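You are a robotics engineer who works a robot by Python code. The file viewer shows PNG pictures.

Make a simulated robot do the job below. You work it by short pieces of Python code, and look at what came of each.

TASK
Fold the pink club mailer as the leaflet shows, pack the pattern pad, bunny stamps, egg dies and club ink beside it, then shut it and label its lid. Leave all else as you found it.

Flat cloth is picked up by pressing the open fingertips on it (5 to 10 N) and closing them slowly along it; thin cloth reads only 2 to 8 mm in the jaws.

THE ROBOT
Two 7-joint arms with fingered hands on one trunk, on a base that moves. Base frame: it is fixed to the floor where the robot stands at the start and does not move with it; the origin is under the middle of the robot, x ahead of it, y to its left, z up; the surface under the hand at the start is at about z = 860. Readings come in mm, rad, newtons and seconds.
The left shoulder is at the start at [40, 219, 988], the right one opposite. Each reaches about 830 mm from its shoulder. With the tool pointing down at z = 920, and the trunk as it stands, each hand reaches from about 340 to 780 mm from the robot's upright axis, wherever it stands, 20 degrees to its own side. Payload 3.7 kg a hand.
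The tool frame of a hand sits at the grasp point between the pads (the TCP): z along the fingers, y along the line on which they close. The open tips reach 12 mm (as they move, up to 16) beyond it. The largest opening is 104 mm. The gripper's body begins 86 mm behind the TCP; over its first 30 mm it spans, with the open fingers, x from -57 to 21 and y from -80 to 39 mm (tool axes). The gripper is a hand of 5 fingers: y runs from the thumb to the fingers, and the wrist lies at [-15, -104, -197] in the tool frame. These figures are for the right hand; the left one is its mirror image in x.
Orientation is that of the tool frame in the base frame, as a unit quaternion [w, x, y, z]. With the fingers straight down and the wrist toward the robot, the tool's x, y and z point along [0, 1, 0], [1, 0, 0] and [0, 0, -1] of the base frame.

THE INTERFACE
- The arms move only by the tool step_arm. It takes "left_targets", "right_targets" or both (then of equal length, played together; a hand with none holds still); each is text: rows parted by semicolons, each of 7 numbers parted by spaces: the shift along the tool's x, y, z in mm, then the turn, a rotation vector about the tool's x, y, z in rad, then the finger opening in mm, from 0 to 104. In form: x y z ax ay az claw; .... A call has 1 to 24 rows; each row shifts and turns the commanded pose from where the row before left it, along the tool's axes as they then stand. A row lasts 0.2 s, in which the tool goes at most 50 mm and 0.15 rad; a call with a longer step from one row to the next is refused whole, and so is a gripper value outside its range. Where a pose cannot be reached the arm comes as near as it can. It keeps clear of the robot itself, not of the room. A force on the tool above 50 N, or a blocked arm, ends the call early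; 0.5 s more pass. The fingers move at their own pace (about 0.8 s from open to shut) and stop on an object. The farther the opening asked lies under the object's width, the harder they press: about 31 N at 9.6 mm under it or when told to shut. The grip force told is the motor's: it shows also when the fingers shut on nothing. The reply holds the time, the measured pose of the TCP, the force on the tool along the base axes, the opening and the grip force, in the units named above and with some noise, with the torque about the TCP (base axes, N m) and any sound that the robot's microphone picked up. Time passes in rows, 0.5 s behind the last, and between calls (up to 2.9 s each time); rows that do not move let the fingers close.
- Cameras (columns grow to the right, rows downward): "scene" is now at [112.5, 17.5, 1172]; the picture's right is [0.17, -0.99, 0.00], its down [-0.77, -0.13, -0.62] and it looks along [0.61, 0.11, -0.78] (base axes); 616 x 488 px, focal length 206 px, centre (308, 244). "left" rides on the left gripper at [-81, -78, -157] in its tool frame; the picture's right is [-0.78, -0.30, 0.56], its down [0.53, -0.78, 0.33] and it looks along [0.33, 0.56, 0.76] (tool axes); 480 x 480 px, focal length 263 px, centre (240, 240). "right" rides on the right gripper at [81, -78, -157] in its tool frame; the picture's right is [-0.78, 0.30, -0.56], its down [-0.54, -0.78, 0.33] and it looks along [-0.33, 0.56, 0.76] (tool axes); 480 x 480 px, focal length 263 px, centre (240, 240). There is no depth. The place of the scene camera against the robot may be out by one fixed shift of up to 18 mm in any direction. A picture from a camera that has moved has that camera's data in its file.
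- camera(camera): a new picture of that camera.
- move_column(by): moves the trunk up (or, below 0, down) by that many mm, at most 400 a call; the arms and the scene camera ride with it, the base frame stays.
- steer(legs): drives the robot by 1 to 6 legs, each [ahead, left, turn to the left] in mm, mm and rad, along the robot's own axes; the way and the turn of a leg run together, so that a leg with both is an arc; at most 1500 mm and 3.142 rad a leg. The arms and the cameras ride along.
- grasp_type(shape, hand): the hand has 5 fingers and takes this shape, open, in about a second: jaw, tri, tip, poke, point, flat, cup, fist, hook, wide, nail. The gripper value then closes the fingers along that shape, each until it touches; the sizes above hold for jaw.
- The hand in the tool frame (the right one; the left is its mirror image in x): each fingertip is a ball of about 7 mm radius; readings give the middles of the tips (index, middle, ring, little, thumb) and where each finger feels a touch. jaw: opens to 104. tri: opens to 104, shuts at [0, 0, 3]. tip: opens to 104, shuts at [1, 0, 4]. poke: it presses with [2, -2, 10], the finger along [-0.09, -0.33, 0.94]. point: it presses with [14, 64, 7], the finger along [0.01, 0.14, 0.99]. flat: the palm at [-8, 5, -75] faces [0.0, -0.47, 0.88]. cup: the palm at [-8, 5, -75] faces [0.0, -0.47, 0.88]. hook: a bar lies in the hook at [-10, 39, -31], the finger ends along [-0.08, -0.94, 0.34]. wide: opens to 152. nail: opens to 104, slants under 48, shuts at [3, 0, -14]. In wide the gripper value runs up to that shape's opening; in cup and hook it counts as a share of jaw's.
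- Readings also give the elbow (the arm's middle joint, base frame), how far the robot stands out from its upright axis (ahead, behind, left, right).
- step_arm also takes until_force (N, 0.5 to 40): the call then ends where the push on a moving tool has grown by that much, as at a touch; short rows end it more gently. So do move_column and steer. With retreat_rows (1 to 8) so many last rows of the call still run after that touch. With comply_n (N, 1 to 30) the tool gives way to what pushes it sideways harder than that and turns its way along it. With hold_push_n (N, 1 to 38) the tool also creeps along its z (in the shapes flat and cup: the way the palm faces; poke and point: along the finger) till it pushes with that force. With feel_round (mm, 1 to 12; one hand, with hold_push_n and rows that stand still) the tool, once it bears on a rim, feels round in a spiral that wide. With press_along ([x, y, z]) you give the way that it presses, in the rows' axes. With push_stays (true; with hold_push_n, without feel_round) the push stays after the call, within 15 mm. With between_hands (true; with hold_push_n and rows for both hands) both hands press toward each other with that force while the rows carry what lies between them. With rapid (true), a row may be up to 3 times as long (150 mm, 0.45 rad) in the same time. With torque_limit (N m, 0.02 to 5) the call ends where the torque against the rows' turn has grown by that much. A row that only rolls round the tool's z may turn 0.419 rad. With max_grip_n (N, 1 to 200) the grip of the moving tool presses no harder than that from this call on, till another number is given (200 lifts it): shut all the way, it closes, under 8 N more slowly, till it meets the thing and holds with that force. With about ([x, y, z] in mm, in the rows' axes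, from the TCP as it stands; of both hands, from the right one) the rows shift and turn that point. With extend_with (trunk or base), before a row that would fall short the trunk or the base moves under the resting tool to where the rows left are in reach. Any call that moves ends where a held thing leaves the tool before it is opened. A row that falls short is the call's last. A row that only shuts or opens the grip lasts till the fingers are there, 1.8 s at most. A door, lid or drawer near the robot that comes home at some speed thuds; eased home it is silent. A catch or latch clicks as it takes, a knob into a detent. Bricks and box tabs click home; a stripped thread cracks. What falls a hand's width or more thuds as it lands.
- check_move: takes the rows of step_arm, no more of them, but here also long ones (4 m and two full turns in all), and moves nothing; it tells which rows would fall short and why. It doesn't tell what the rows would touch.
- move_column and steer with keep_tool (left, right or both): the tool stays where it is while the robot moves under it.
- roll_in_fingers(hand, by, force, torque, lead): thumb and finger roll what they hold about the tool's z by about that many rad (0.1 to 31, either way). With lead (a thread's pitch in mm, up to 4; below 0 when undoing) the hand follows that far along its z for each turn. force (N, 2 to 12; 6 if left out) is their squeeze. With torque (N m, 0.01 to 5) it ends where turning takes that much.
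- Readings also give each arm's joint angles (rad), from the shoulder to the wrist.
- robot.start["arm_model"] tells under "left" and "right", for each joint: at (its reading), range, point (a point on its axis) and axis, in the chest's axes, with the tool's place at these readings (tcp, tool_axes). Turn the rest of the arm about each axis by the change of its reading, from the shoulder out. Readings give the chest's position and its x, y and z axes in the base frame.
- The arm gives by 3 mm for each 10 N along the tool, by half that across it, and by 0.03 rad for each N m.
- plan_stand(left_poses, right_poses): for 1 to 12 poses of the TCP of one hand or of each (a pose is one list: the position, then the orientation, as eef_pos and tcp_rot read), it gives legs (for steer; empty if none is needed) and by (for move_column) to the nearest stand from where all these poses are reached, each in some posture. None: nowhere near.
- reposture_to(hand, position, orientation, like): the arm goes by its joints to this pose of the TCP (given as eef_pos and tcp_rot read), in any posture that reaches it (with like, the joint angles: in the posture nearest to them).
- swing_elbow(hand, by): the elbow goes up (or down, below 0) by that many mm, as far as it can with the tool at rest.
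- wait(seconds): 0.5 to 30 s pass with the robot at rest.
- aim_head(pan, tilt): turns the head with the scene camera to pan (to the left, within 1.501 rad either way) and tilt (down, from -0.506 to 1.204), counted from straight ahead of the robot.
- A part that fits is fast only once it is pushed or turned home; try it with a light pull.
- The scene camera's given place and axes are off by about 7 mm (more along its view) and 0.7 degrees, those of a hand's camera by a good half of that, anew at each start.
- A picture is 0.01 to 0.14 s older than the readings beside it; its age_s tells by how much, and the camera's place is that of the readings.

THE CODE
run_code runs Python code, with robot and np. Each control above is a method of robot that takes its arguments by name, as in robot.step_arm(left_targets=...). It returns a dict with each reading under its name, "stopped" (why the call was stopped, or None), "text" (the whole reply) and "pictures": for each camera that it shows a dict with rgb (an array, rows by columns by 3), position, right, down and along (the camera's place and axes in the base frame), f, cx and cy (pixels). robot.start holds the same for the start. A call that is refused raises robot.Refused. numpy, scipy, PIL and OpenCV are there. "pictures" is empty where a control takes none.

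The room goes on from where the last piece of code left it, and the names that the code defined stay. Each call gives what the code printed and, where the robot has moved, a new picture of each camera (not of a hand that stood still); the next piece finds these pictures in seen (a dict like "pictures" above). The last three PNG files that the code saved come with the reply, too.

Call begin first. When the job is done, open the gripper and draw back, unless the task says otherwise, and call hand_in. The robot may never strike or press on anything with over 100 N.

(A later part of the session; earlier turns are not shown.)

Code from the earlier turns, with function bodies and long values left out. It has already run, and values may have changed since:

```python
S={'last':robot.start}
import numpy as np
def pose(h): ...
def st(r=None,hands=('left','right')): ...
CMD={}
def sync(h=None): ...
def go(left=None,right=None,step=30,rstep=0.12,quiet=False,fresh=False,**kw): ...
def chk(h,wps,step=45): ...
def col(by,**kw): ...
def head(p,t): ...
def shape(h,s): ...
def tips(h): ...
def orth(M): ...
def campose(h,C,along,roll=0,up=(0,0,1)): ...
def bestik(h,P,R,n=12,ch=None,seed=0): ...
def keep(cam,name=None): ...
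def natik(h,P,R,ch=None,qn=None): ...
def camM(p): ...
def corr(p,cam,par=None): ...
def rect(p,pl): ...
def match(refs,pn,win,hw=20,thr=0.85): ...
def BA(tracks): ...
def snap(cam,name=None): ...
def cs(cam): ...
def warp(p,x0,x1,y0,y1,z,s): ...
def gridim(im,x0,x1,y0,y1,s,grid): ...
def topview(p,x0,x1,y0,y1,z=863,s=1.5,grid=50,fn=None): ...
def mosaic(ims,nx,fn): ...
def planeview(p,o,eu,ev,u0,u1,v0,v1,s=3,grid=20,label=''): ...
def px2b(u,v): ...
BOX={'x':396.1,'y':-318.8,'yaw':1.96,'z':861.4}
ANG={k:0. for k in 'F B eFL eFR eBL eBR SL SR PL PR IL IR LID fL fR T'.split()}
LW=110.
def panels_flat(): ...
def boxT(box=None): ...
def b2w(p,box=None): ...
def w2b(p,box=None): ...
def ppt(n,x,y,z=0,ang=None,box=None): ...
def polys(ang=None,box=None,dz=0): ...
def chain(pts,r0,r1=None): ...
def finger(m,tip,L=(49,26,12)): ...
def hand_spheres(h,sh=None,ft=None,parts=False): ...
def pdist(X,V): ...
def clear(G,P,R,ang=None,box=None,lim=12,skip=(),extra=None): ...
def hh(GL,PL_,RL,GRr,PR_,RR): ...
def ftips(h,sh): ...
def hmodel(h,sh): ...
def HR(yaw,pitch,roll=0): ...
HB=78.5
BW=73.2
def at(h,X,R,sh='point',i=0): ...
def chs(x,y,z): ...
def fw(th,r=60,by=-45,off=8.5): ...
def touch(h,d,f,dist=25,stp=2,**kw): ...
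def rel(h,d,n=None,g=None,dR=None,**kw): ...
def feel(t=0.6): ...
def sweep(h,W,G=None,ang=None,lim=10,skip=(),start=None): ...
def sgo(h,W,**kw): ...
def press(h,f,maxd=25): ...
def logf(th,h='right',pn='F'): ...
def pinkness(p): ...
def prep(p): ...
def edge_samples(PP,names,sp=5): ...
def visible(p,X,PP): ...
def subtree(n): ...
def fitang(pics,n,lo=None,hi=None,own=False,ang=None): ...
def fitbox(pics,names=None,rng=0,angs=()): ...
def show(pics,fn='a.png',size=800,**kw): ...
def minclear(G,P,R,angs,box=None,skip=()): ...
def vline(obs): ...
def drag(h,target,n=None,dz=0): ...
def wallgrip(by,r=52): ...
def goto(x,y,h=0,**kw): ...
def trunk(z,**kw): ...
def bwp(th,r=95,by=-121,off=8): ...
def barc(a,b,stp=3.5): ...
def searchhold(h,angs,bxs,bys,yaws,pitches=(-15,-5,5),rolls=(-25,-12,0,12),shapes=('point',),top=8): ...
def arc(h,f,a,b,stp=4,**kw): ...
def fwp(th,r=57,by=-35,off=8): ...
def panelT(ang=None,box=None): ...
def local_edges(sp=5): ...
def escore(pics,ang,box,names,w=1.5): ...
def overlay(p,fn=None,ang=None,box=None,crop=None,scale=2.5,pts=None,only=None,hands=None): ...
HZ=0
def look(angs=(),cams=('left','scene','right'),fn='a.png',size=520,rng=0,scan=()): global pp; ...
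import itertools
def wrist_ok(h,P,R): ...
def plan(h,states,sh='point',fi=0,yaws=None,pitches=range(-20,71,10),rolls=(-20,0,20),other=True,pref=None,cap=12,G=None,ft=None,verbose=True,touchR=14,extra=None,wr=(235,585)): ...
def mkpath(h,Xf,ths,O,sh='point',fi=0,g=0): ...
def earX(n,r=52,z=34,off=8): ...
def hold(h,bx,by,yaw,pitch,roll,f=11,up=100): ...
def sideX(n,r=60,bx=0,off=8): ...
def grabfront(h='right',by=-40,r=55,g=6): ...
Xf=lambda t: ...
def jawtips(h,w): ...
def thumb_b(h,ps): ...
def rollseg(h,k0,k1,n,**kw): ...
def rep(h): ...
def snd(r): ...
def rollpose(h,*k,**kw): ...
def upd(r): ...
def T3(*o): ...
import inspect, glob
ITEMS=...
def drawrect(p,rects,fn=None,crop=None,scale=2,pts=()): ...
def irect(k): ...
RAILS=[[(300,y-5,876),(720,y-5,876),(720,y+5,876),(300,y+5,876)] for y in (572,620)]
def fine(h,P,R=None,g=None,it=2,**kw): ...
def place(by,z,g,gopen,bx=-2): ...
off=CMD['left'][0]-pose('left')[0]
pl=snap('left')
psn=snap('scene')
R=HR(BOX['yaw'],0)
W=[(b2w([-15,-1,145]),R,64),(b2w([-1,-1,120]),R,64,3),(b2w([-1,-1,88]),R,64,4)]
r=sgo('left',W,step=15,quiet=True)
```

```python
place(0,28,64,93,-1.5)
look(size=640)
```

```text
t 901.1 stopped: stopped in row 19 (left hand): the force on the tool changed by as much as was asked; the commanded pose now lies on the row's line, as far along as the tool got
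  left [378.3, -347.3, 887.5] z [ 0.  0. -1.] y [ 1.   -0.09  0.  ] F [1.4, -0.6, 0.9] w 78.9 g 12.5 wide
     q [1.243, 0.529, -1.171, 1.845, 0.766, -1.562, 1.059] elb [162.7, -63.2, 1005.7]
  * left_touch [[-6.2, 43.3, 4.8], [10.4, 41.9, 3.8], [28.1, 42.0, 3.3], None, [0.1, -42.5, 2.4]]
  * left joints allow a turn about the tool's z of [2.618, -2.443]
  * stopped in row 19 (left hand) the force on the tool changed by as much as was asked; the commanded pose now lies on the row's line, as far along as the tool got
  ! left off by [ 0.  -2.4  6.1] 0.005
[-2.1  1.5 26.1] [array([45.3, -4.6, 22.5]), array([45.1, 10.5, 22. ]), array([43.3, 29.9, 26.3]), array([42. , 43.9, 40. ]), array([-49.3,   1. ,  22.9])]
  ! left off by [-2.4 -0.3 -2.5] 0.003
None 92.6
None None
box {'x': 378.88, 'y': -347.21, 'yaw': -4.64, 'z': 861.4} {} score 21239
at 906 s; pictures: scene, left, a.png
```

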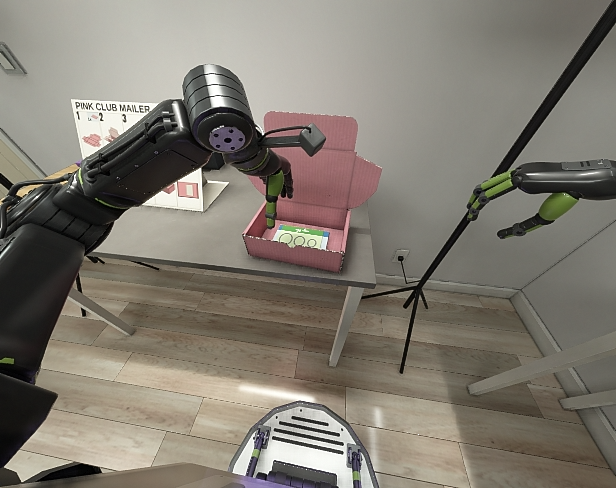

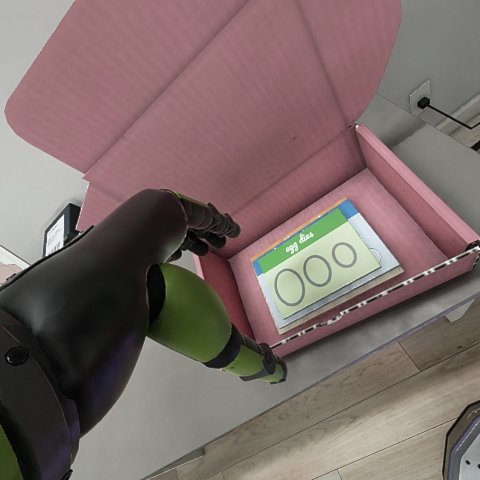

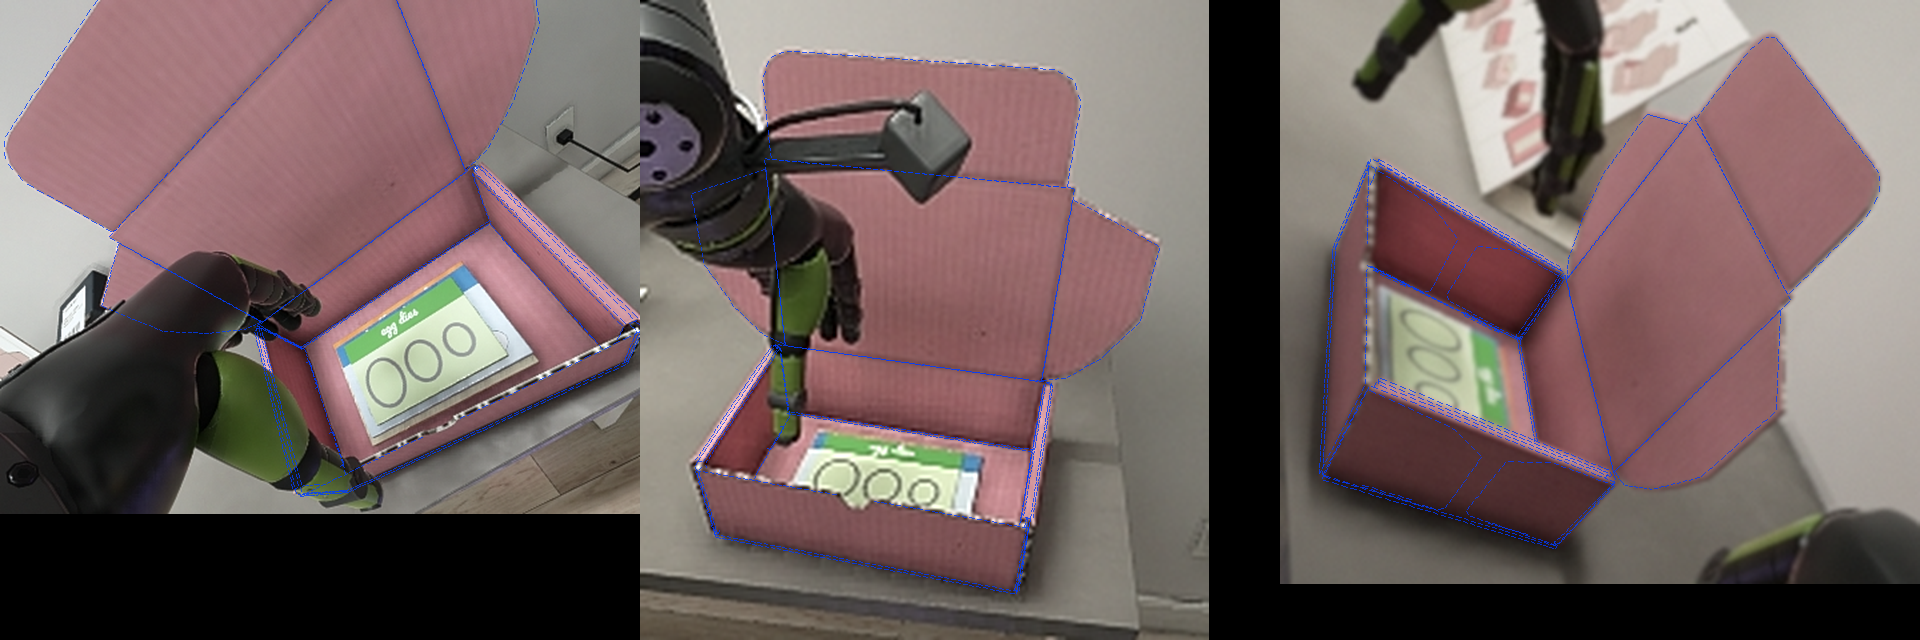

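```python
print(S['last']['stands out'])
Pr,Rr=pose('right')
go(left=[(np.array([310,-215,1010.]),HR(0,0),66)],right=[(Pr+[-60,0,0],Rr,40)],quiet=True)
goto(-153,370,0); goto(-10,370,0)
head(0.35,0.8)
R=HR(0,0)
sgo('left',[(np.array([640,600,965.]),R,66),(np.array([686.5,600,925.]),R,66,4)],quiet=True)
fine('left',[686.5,600,925])
pl=snap('left'); psn=snap('scene'); ITEMS.pop('dies',None)
mosaic([drawrect(pl,[irect(k) for k in ITEMS]+RAILS,crop=(120,100,440,420),scale=3,pts=tips('left')),drawrect(psn,[irect(k) for k in ITEMS],crop=(220,130,360,270),scale=6.86,pts=tips('left'))],2,'a.png')
st()
```

```text
[559.0, 387.0, 463.0, 584.0]
base [-155.7, 371.1, -0.006] None
base [-12.2, 371.5, 0.003] None
left at [686.9 599.8 924.9]
t 920.3 stopped: None
  left [686.9, 599.8, 924.9] z [ 0.  0. -1.] y [1. 0. 0.] F [-0.2, -0.1, 0.3] w 67.0 g 0.0 wide
     q [1.403, 0.476, -1.068, 1.019, 0.929, -1.258, 0.459] elb [316.3, 722.6, 1049.6]
  right [395.9, 92.8, 1034.1] z [ 0.12  0.23 -0.97] y [0.48 0.84 0.26] F [-0.3, -0.2, -0.1] w 40.5 g 0.0 jaw
     q [1.159, 1.44, -0.745, 1.948, 2.133, -1.185, -0.532] elb [86.3, -157.9, 1082.5]
  * left joints allow a turn about the tool's z of [0.873, -1.047]
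at 920 s; pictures: scene, right, left, a.png
```

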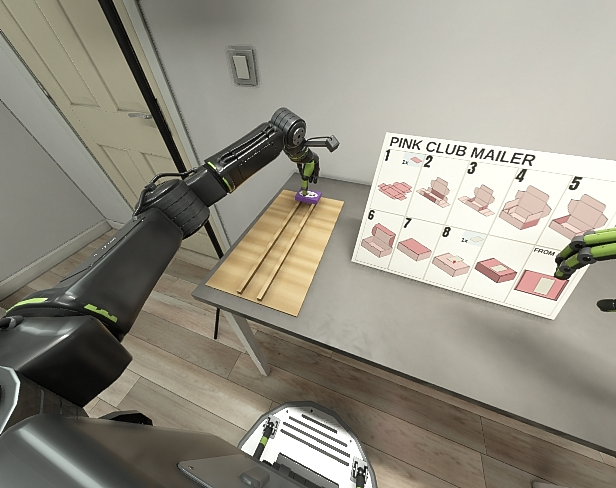

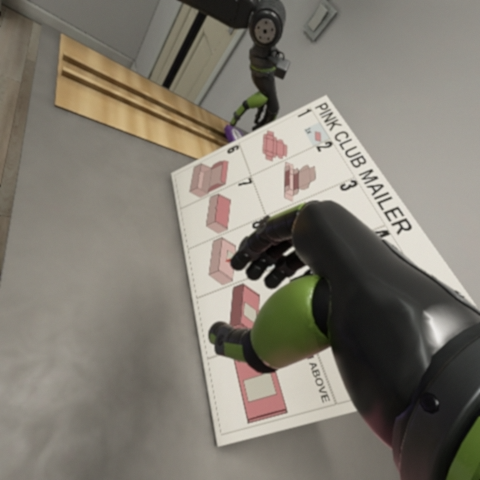

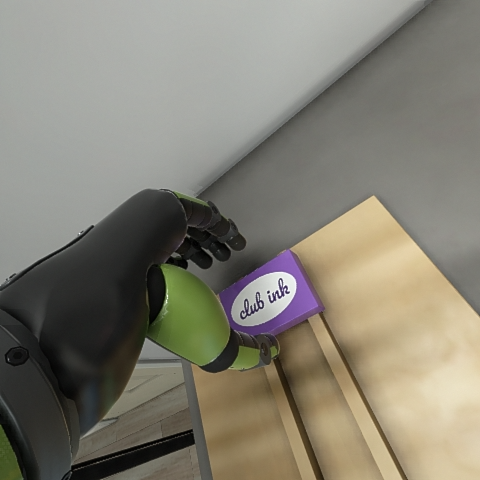

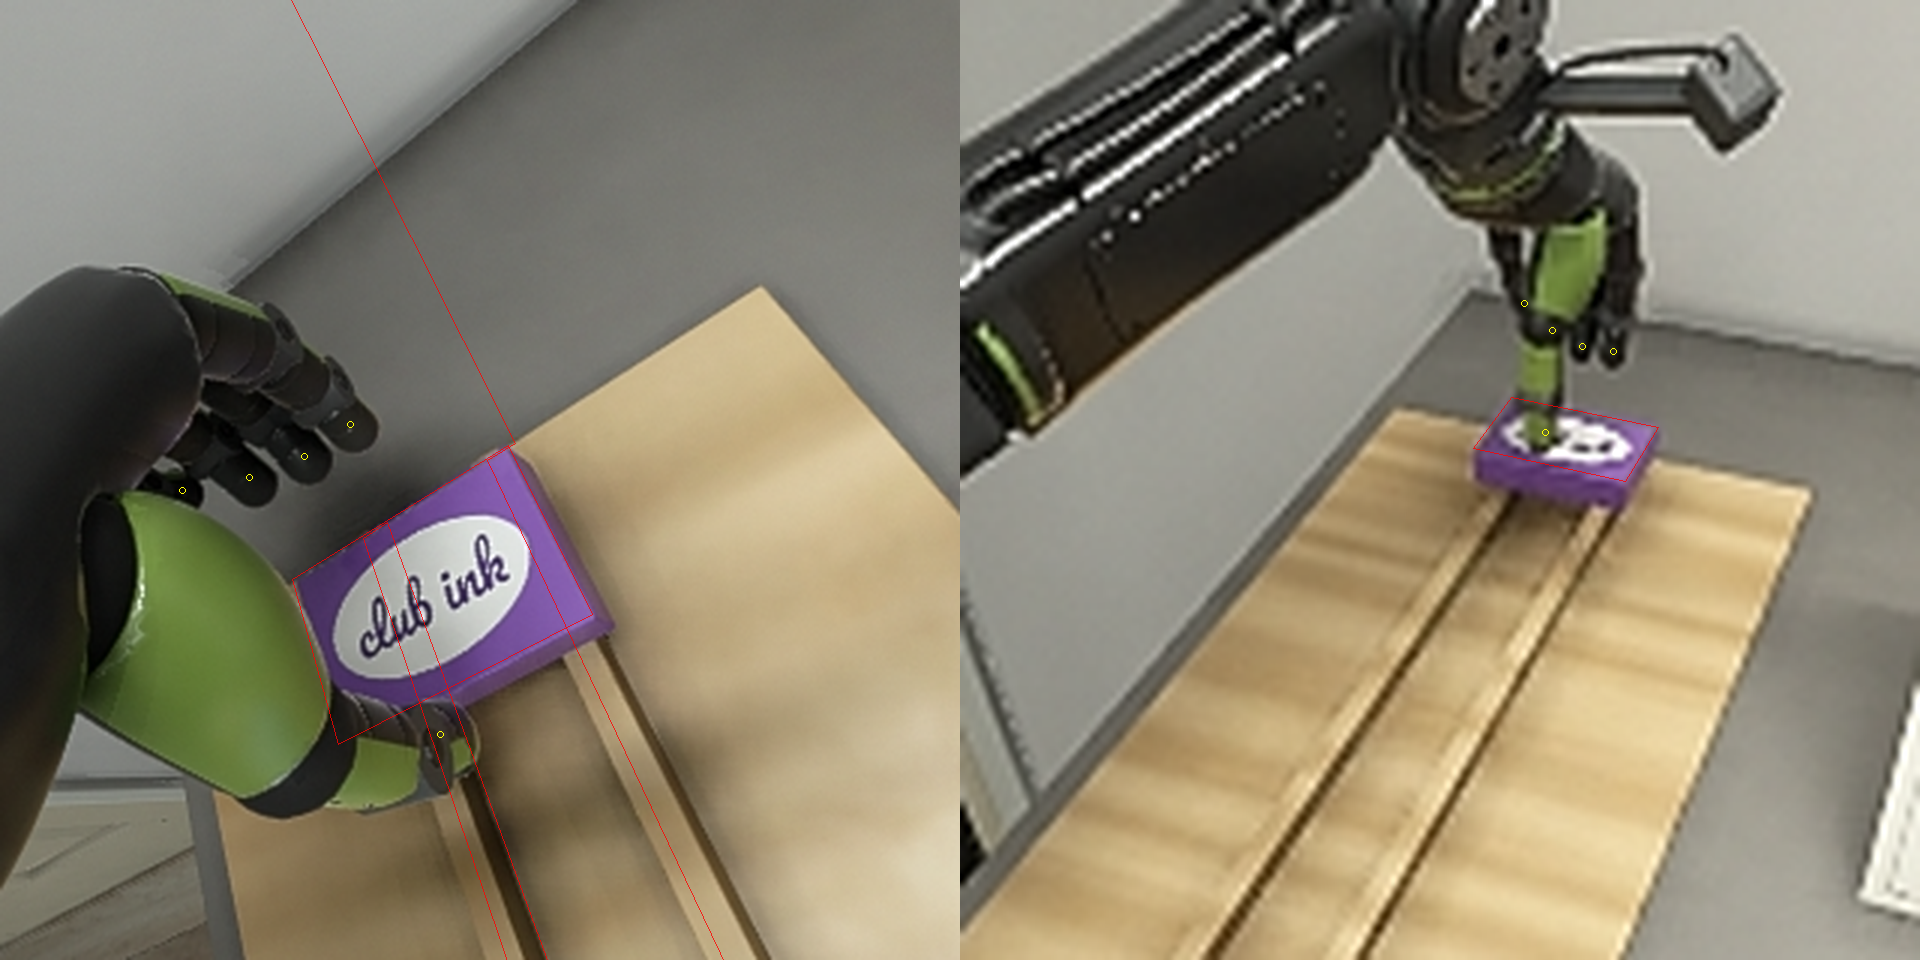

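```python
off=CMD['left'][0]-pose('left')[0]
r=go(left=[(np.array([686.5,600,902])+off,R,66,4),(np.array([686.5,600,889])+off,R,66,6)],until_force=2)
print(np.round(tips('left'),1))
if pose('left')[0][2]<892:
    r=go(left=[(CMD['left'][0],R,30,4)],max_grip_n=12)
    print(np.round(tips('left'),1))
    r=go(left=[(CMD['left'][0]+[0,0,15],R,30,5),(CMD['left'][0]+[0,0,15],R,30,3)])
pl=snap('left'); psn=snap('scene')
mosaic([drawrect(pl,[],crop=(140,130,420,430),scale=3.2,pts=tips('left')),drawrect(psn,[],crop=(220,130,360,270),scale=6.86,pts=tips('left'))],2,'a.png')
```

```text
t 922.8 stopped: None
  left [684.3, 599.4, 889.3] z [ 0.  0. -1.] y [1. 0. 0.] F [-0.4, 0.2, 0.1] w 67.0 g 0.0 wide
     q [1.347, 0.492, -1.103, 1.04, 0.918, -1.19, 0.492] elb [309.3, 729.2, 1037.2]
  * left joints allow a turn about the tool's z of [0.873, -1.222]
[[723.9 594.1 885.9]
 [724.4 610.9 885.2]
 [725.7 627.1 890. ]
 [727.2 642.1 900.6]
 [642.9 598.8 886. ]]
t 924.3 stopped: None
  left [684.8, 599.2, 889.1] z [ 0.  0. -1.] y [1. 0. 0.] F [0.7, 0.0, 0.1] w 45.0 g 11.4 wide
     q [1.347, 0.49, -1.103, 1.037, 0.918, -1.19, 0.49] elb [310.9, 727.7, 1035.0]
  * left_mean force [-0.1, -0.08, -0.13]
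  * left_touch [[-5.0, 25.2, 4.1], [10.6, 24.4, 4.3], [26.5, 22.9, -0.4], None, [-0.8, -26.7, 2.5]]
  * right_mean force [-0.03, 0.01, -0.13]
  * left joints allow a turn about the tool's z of [0.873, -1.222]
[[715.  593.2 885.3]
 [714.2 610.4 885.1]
 [713.8 626.1 888.9]
 [709.8 641.4 900.7]
 [653.8 598.7 886.3]]
t 926.2 stopped: None
  left [685.9, 600.1, 903.7] z [ 0.  0. -1.] y [1. 0. 0.] F [0.3, -0.7, -0.4] w 44.7 g 11.6 wide
     q [1.372, 0.487, -1.094, 1.031, 0.927, -1.216, 0.478] elb [312.5, 724.8, 1043.4]
  * left_mean force [0.3, 0.24, -0.16]
  * left_touch [[-6.1, 25.1, 3.6], [11.2, 23.6, 4.3], [27.3, 22.8, -0.6], None, [-0.3, -26.5, 3.2]]
  * right_mean force [-0.03, 0.27, 0.34]
  * left joints allow a turn about the tool's z of [0.873, -1.222]
at 926 s; pictures: scene, left, a.png
```

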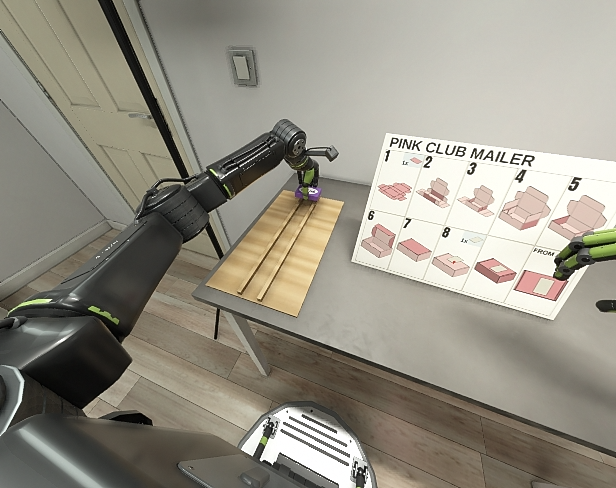

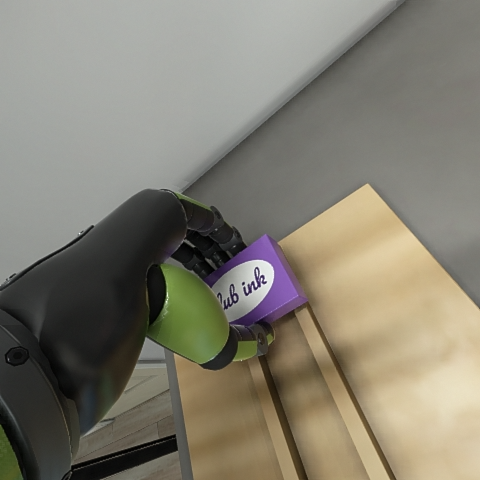

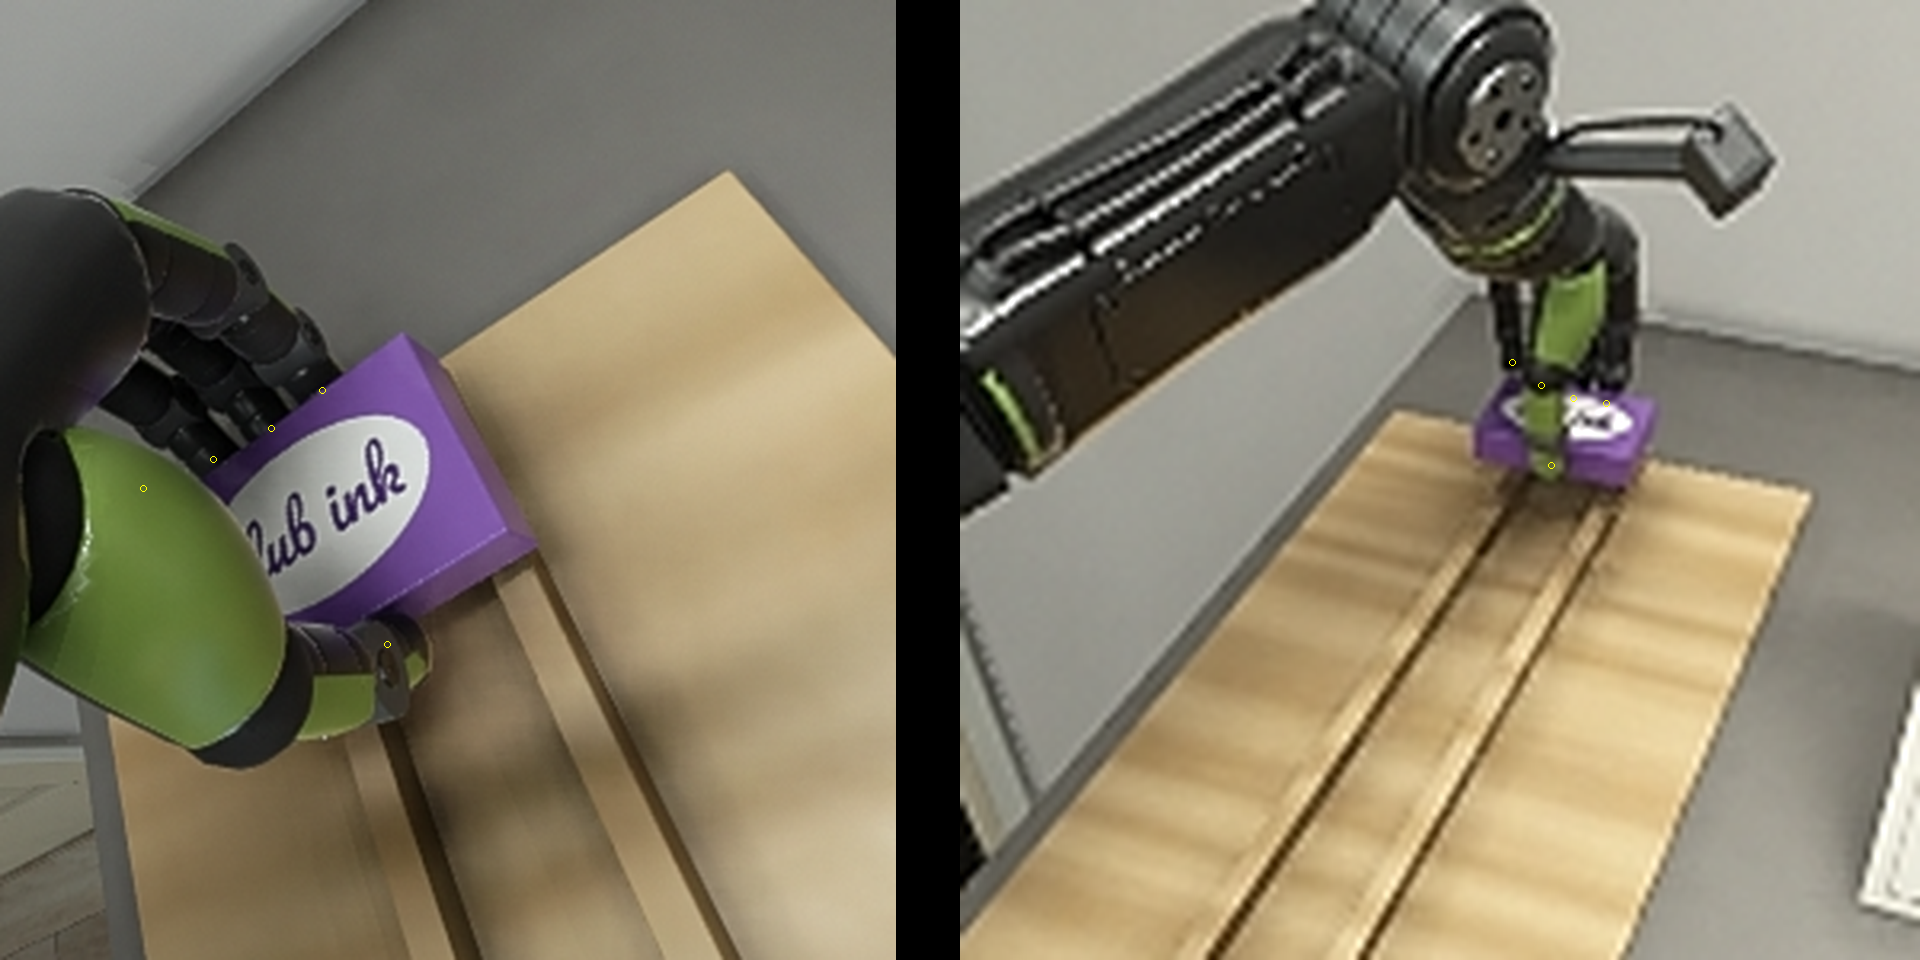

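```python
r=go(left=[(np.array([675,600,935.]),R,30,4),(np.array([465,588,1010.]),R,30,10)],quiet=True)
print(r.get('left_touch'))
goto(-153,370,0); goto(-153,-440,0)
print(S['last'].get('left_touch'))
head(0.15,0.8)
look(rng=4)
R=HR(BOX['yaw'],0)
W=[(b2w([-15,-3,145]),R,30),(b2w([0,-3,120]),R,30,3),(b2w([0,-3,88]),R,30,4)]
r=sgo('left',W,step=15,quiet=True)
if r['left_gripper_width']>42 and r.get('left_touch'):
    place(-3,33,30,62,0)
look(size=640)
```

```text
[[-5.6, 24.9, 4.2], [10.7, 22.6, 3.9], [27.2, 23.6, -0.6], None, [1.7, -26.2, 3.3]]
base [-153.1, 371.0, -0.002] None
base [-131.9, -460.7, 0.032] None
[[-7.4, 24.8, 3.0], [10.9, 23.8, 3.7], [27.3, 23.5, -0.1], None, [0.0, -26.6, 2.4]]
box {'x': 379.35, 'y': -346.78, 'yaw': -4.75, 'z': 861.4} {} score 19940
t 945.9 stopped: stopped in row 20 (left hand): the force on the tool changed by as much as was asked; the commanded pose now lies on the row's line, as far along as the tool got
  left [379.0, -350.6, 892.8] z [-0.   -0.01 -1.  ] y [ 1.   -0.09 -0.  ] F [0.1, 0.0, 1.5] w 45.4 g 11.7 wide
     q [1.258, 0.588, -1.176, 1.901, 0.817, -1.536, 1.049] elb [155.6, -66.0, 1013.2]
  * left_touch [[-6.5, 26.4, 4.9], [10.8, 23.8, 4.3], [27.0, 23.0, 0.4], None, [0.5, -27.2, 3.1]]
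  * left joints allow a turn about the tool's z of [3.491, -2.443]
  * stopped in row 20 (left hand) the force on the tool changed by as much as was asked; the commanded pose now lies on the row's line, as far along as the tool got
  ! left off by [ 0.3 -0.5  5. ] 0.008
[-0.  -3.8 31.4] [array([29.6, -9.9, 27.2]), array([29.4,  7.2, 27.2]), array([29.3, 23. , 31.2]), array([25.2, 38.4, 42.6]), array([-32.9,  -4.2,  28.6])]
None 63.2
None None
box {'x': 378.26, 'y': -346.73, 'yaw': -4.78, 'z': 861.4} {} score 19896
at 951 s; pictures: scene, right, left, a.png
```

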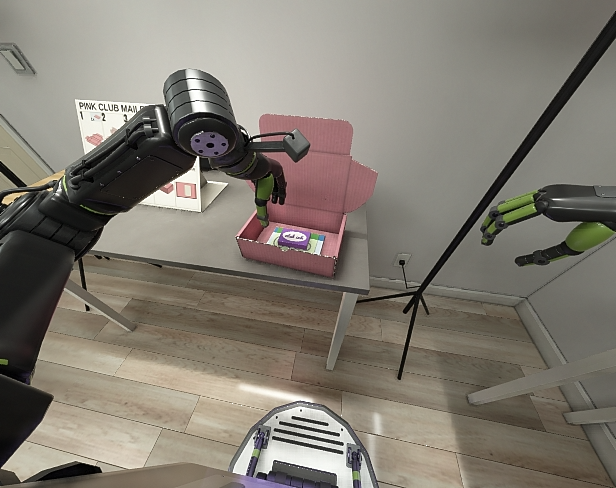

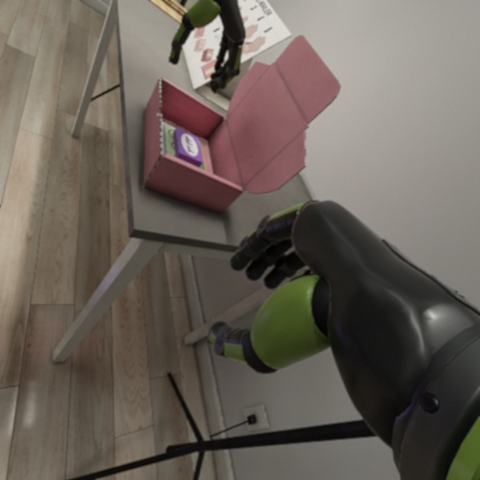

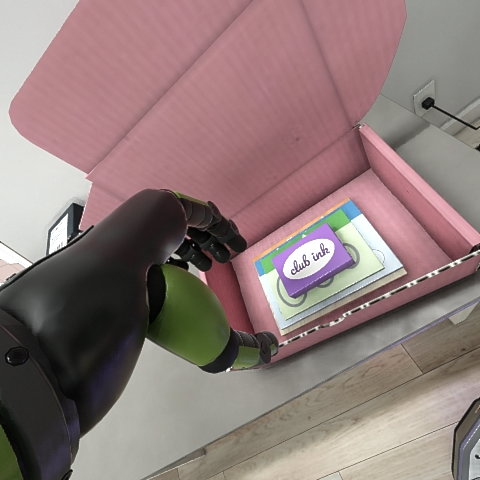

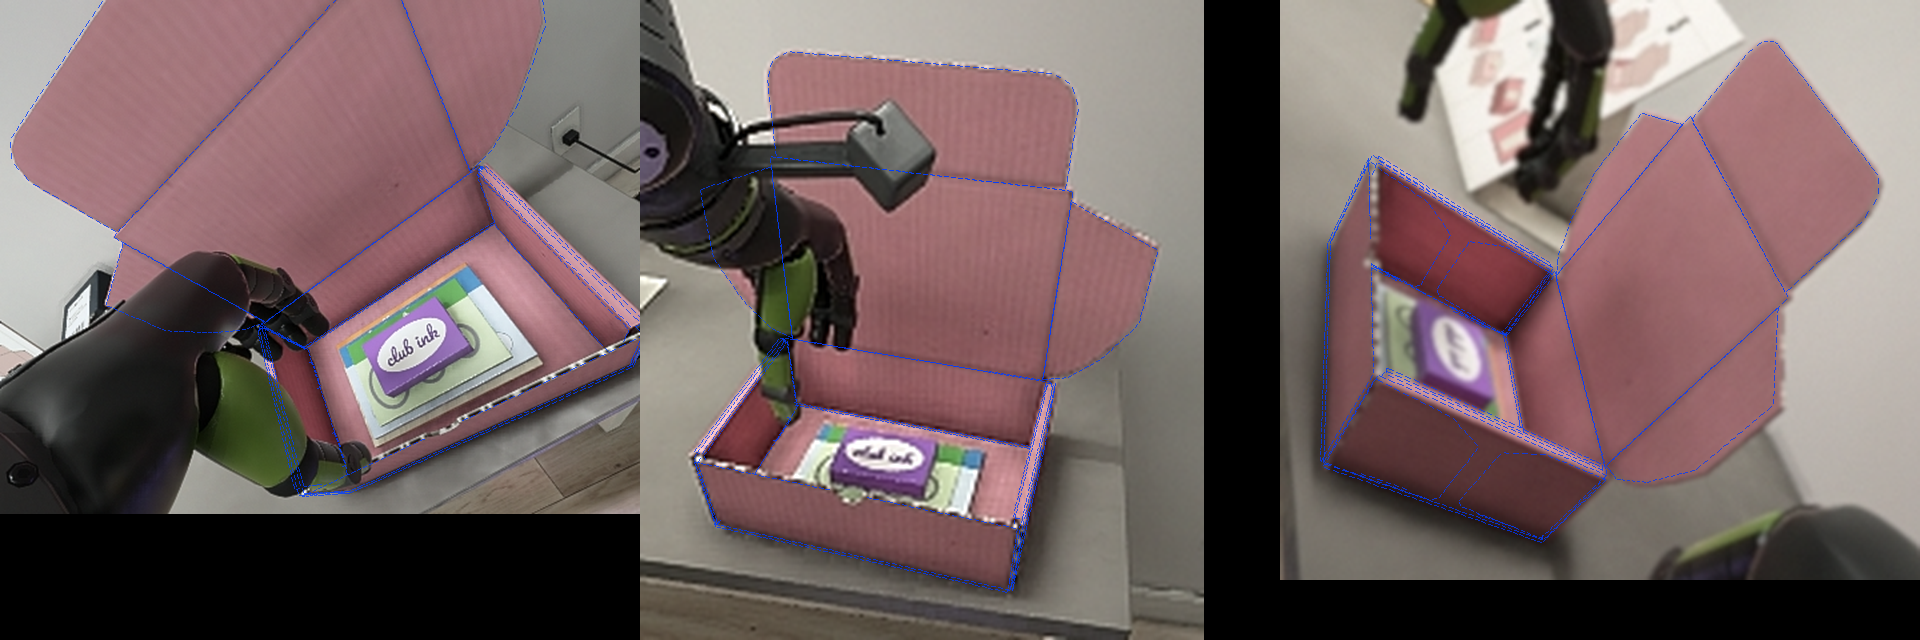

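```python
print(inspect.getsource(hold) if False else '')
LAM=lambda t: float(np.interp(t,[0,12,30,45,60,75,100,140],[0,7,14,11,4,0,-2,-5]))
def flapX(n,d=56,r=47,off=8.5,lam=LAM):
    sy=1 if n=='fL' else -1; L0=ANG['LID']
    return lambda t: ppt('f'+n[1],HB+BW+d,sy*(LW+r),-off+HZ*0,{n:t,'LID':L0+lam(t)})
fR=flapX('fR')
for t in (0,30,60,90,135): print(t,np.round(fR(t)),np.round(w2b(fR(t))))
print(S['last']['robot x, y, heading'],S['last']['chest position'])
ths=[0,15,30,45,60,75,90,105,120,135]
L0=ANG['LID']
O=plan('right',[(fR(t),{'fR':t,'LID':L0+LAM(t)},['fR']) for t in ths],yaws=range(20,131,10),pitches=range(-20,61,10),rolls=(-40,-20,0,20,40),other=False,pref=(70,20,0),wr=(200,640))
```

```text
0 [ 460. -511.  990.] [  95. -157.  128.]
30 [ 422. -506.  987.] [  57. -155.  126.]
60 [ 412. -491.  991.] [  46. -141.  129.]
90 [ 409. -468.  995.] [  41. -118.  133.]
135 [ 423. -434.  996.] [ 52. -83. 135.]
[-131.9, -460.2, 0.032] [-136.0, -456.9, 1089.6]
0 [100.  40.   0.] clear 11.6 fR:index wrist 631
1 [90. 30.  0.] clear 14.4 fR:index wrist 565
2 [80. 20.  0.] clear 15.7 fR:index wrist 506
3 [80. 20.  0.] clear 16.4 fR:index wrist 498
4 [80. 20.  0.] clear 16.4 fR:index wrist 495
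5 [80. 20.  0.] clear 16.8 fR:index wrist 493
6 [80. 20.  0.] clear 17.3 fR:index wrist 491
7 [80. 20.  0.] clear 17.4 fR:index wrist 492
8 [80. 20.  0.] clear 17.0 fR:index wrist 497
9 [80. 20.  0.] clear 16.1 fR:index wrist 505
at 951 s; pictures: none, as the robot has not moved
```

```python
shape('left','point'); shape('right','point')
goto(-85,-410,0)
head(0.1,0.8)
def hold2(h,bx,by,z,yaw,pitch,roll,f=16,up=70):
    R=HR(yaw,pitch,roll); W=[(*at(h,b2w([bx,by,z+7+up]),R),0),(*at(h,b2w([bx,by,z+7+10]),R),0)]
    print('clear',clear(hmodel(h,'point'),*at(h,b2w([bx,by,z+7]),R),lim=15))
    sync(h); sgo(h,W,quiet=True); touch(h,[0,0,-1],3,22,2); press(h,f); print('tip',np.round(w2b(tips(h)[0]),1))
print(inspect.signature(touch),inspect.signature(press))
R=HR(-35,5,0)
for lam in (0,20): print(clear(hmodel('left','point'),*at('left',b2w([0,0,44]),R),ang={'LID':lam},lim=25))
W=[(*at('left',b2w([-20,10,130]),R),0),(*at('left',b2w([0,0,60]),R),0)]
print(chk('left',W)); sweep('left',W)
Rr=HR(100,40,0)
Wr=[(*at('right',b2w([60,-230,150]),HR(80,30,0)),0),(*at('right',fR(0)+[20,-50,0],Rr),0),(*at('right',fR(0)+[12,0,0],Rr),0)]
print(chk('right',Wr)); sweep('right',Wr)
st()
```

```text
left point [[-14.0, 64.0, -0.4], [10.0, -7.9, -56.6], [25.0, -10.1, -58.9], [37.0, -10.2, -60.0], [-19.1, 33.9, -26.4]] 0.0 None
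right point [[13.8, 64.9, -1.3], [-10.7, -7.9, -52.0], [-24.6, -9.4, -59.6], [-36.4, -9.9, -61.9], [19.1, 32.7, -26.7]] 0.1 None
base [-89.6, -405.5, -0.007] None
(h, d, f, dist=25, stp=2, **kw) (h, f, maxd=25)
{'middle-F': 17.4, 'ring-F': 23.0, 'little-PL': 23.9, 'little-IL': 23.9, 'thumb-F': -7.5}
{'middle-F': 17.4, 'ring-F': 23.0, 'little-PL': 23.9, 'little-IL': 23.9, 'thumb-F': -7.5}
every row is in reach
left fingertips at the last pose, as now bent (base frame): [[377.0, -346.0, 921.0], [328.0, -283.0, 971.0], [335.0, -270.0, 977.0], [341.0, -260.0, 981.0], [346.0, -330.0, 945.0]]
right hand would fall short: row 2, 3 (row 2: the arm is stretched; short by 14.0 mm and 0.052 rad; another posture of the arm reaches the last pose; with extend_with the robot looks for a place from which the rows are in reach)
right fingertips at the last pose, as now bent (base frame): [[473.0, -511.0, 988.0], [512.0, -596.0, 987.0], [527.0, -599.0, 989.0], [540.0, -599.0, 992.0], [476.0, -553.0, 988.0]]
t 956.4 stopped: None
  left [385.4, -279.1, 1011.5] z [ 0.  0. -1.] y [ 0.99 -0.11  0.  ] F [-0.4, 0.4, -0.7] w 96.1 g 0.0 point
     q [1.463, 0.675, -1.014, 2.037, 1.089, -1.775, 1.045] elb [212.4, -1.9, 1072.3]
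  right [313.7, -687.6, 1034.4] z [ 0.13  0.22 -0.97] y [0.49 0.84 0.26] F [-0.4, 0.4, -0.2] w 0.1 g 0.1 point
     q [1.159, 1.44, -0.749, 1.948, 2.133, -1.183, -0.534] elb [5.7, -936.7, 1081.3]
at 956 s; pictures: scene, right, left
```

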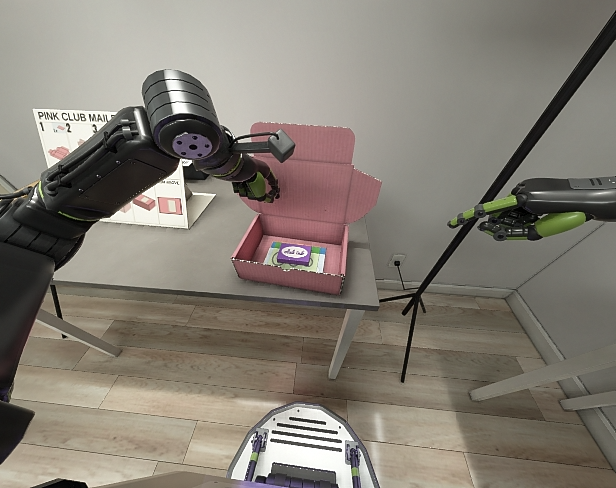

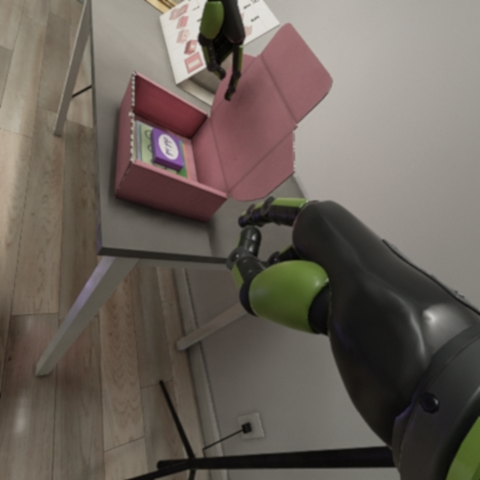

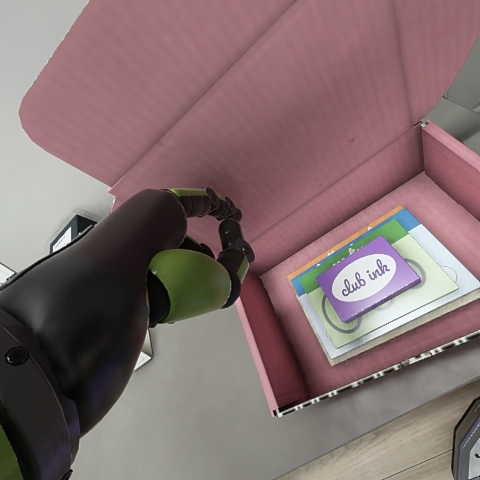

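```python
def besthold(h,X,angs,yaws,pitches=(-20,-10,0,10),rolls=(-20,-10,0,10,20),top=6):
    G=hmodel(h,'point'); out=[]
    for o in itertools.product(yaws,pitches,rolls):
        P,R=at(h,X,HR(*o)); w=wrist_ok(h,P,R)
        if not 240<w<570: continue
        c={}
        for a in angs:
            for k,v in clear(G,P,R,ang=a,lim=30).items():
                if not k.endswith('-base') and not k.endswith('-table'): c[k]=min(v,c.get(k,99))
        m=min(c.values()) if c else 30
        out.append((m,o,round(w),min(c,key=c.get) if c else ''))
    out.sort(key=lambda x:-(min(x[0],18)-0.03*abs(x[1][0])-0.1*abs(x[1][1]-5)-0.05*abs(x[1][2])))
    for o in out[:top]: print(o)
besthold('left',b2w([3,0,44]),[{'LID':0},{'LID':20,'fR':30},{'fR':135}],range(-80,-9,10))
O=plan('right',[(fR(t),{'fR':t,'LID':L0+LAM(t)},['fR']) for t in ths],yaws=range(20,131,10),pitches=range(-20,61,10),rolls=(-40,-20,0,20,40),other=False,pref=(70,20,0),wr=(200,560))
```

```text
(20.6, (-60, 0, 0), 372, 'thumb-F')
(18.3, (-40, -10, 0), 354, 'thumb-F')
(22.9, (-10, -20, 0), 369, 'thumb-F')
(23.6, (-50, -10, 0), 372, 'palm-LID')
(24.0, (-70, 0, 10), 368, 'palm-LID')
(23.8, (-20, -20, 0), 374, 'thumb-F')
0 [80. 20. 20.] clear 11.2 fR:index wrist 552
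1 [90. 20.  0.] clear 12.7 fR:index wrist 529
2 [80. 20.  0.] clear 15.7 fR:index wrist 473
3 [80. 20.  0.] clear 16.4 fR:index wrist 464
4 [80. 20.  0.] clear 16.4 fR:index wrist 461
5 [80. 20.  0.] clear 16.8 fR:index wrist 457
6 [80. 20.  0.] clear 17.3 fR:index wrist 454
7 [80. 20.  0.] clear 17.4 fR:index wrist 454
8 [80. 20.  0.] clear 17.0 fR:index wrist 457
9 [80. 20.  0.] clear 16.1 fR:index wrist 464
at 956 s; pictures: none, as the robot has not moved
```

```python
sync()
Rl=HR(-55,-5,0)
W=[(*at('left',b2w([10,20,130]),HR(-20,0,0)),0),(*at('left',b2w([3,0,100]),Rl),0),(*at('left',b2w([3,0,56]),Rl),0)]
sweep('left',W); sgo('left',W,quiet=True)
touch('left',[0,0,-1],3,22,2); press('left',16); print('tip',np.round(w2b(tips('left')[0]),1))
O[0]=[84,22,16]; O[1]=[86,20,4]
Rr=HR(*O[0])
Wr=[(*at('right',b2w([40,-235,150]),HR(75,20,5)),0),(*at('right',b2w([107,-210,140]),HR(78,22,16)),0),(*at('right',b2w([106,-160,128]),Rr),0)]
print(chk('right',Wr)); sweep('right',Wr)
sgo('right',Wr)
look(angs=('LID',),size=640)
```

```text
! left off by [-1.   0.5  2.7] 0.004
  ! left off by [-1.1 -2.2  7.4] 0.006
touch left stopped in row 9 (left hand): the force on the tool changed by as much as was asked; the commanded pose now lies on the row's line, as far along as the tool got tip [ 379.3 -348.7  905.2] F [0.1, -1.1, 0.7] {'left_touch': [[-13.5, 63.3, 5.8], None, None, None, None]}
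  ! left off by [ 0.2  0.  24.7] 0.005
touch left stopped in row 3 (left hand): the force on the tool changed by as much as was asked; the commanded pose now lies on the row's line, as far along as the tool got tip [ 379.3 -348.8  904.7] F [1.0, -0.1, 1.2] {'left_touch': [[-12.9, 65.2, 4.9], None, None, None, None]}
  ! left off by [-0.1  0.5  3.8] 0.013
  ! left off by [1.  0.7 4.3] 0.022
  ! left off by [1.1 0.2 7.8] 0.029
  ! left off by [ 1.  -0.2  9.2] 0.039
press left [0.65, -0.66, 11.64] [ 2.6 -0.8 43.4]
tip [ 2.6 -0.8 43.4]
every row is in reach
right fingertips at the last pose, as now bent (base frame): [[471.0, -516.0, 988.0], [492.0, -605.0, 1007.0], [506.0, -611.0, 1008.0], [520.0, -614.0, 1008.0], [467.0, -555.0, 1002.0]]
t 970.3 stopped: None
  right [472.0, -574.4, 961.8] z [-0.22  0.4  -0.89] y [0.2  0.91 0.36] F [-0.4, -0.9, 1.2] w 0.1 g 0.0 point
     q [1.33, 0.564, -0.929, 0.874, 2.114, -1.59, -0.976] elb [220.8, -780.1, 1036.3]
  * left_touch [[-13.5, 66.9, 3.9], None, None, None, None]
  * right joints allow a turn about the tool's z of [3.316, -0.349]
box {'x': 378.65, 'y': -346.06, 'yaw': -5.11, 'z': 861.4} {'LID': -1.8} score 20614
at 970 s; pictures: scene, right, left, a.png
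```

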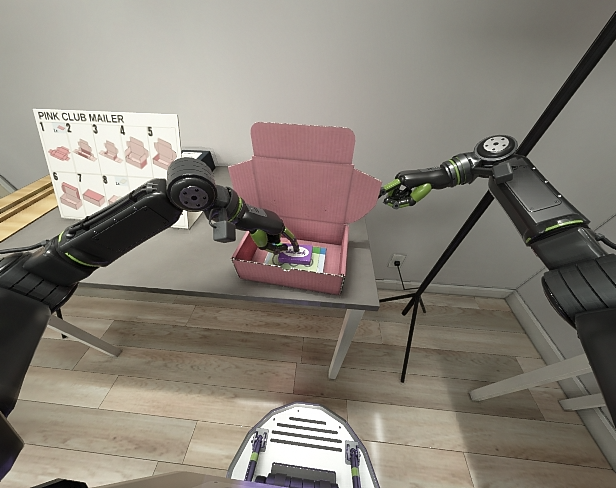

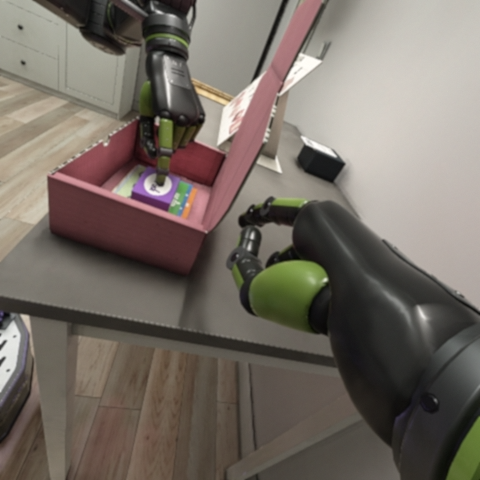

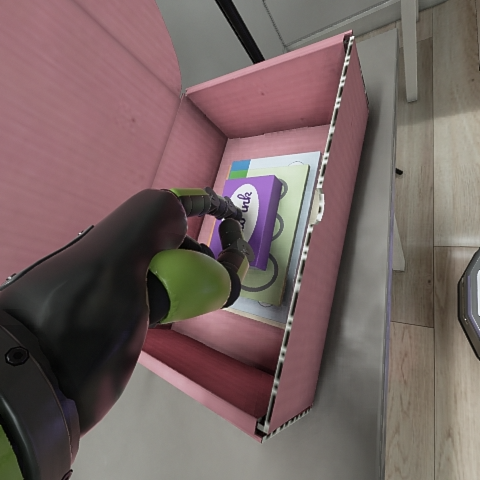

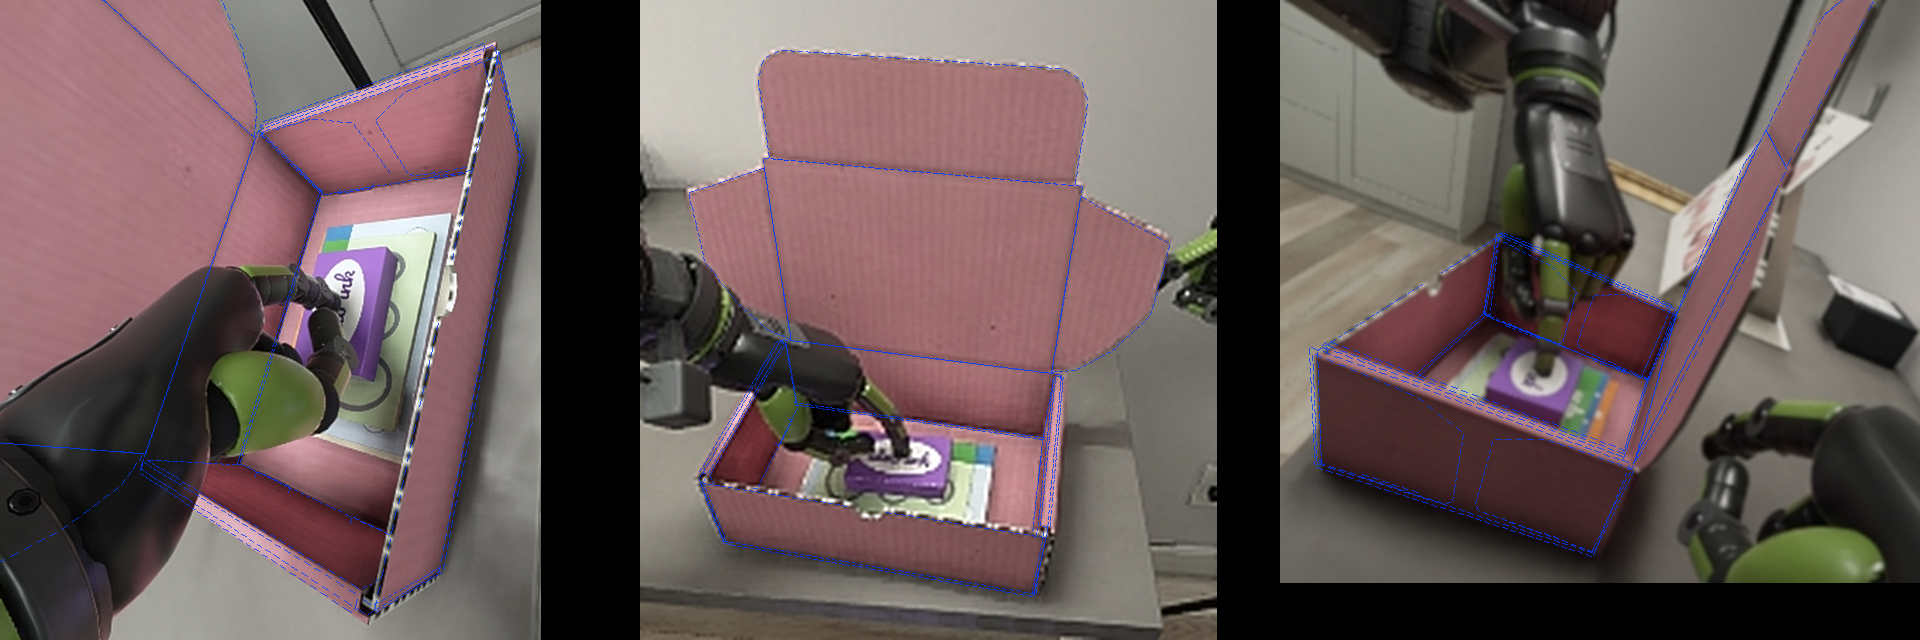

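```python
go(left=[(CMD['left'][0]+[0,0,-3],CMD['left'][1],0,3)],quiet=True)
fR=flapX('fR',d=58,r=46)
pf=mkpath('right',fR,ths,O)
def fstep(h,pf,a,b,stp=4):
    n=max(1,int(round(abs(b-a)/stp))); W=[(*pf(t),1) for t in np.linspace(a,b,n+1)[1:]]; W.append(W[-1][:3]+(3,))
    r=go(**{h:W},quiet=True); o='left' if h=='right' else 'right'
    print(b,r['stopped'],'F',r.get(h+'_mean force'),'hold',r.get(o+'_mean force'),'tip',np.round(w2b(tips(h)[0]),1),'want',np.round(w2b(W[-1][0]+W[-1][1]@ftips(h,'point')[0]),1),r.get(h+'_touch'))
    return r
go(right=[(*pf(0),4)],quiet=True)
for a,b in((0,15),(15,30),(30,45)): fstep('right',pf,a,b)
ANG.update(fR=45,LID=9)
look(scan=[('LID',-10,35),('fR',10,80)],angs=('LID','fR'),size=640)
```

```text
! left off by [ 3.  -1.9 11.2] 0.051
15 None F [1.63, -0.23, 0.49] hold [-0.14, -0.68, 19.56] tip [  75.3 -158.   129.1] want [  74.6 -156.6  130.8] [[19.3, 67.1, 4.6], None, None, None, None]
30 None F [3.42, -0.68, -0.08] hold [-0.78, 0.52, 20.49] tip [  58.1 -154.9  124.6] want [  57.  -154.1  127.7] [[18.3, 68.5, 5.0], None, None, None, None]
  ! right off by [ 1.2 -2.4 -1.4] 0.005
45 None F [2.9, -1.34, -0.22] hold [-0.4, -0.1, 20.18] tip [  49.9 -152.1  125.8] want [  49.  -148.5  127.7] [[18.2, 67.5, 5.4], None, None, None, None]
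('LID', 15.1, 4686, 434)
('fR', 36.4, 1440, 838)
box {'x': 378.41, 'y': -347.17, 'yaw': -4.82, 'z': 861.4} {'LID': 15.2, 'fR': 39.1} score 20427
at 977 s; pictures: scene, right, left, a.png
```

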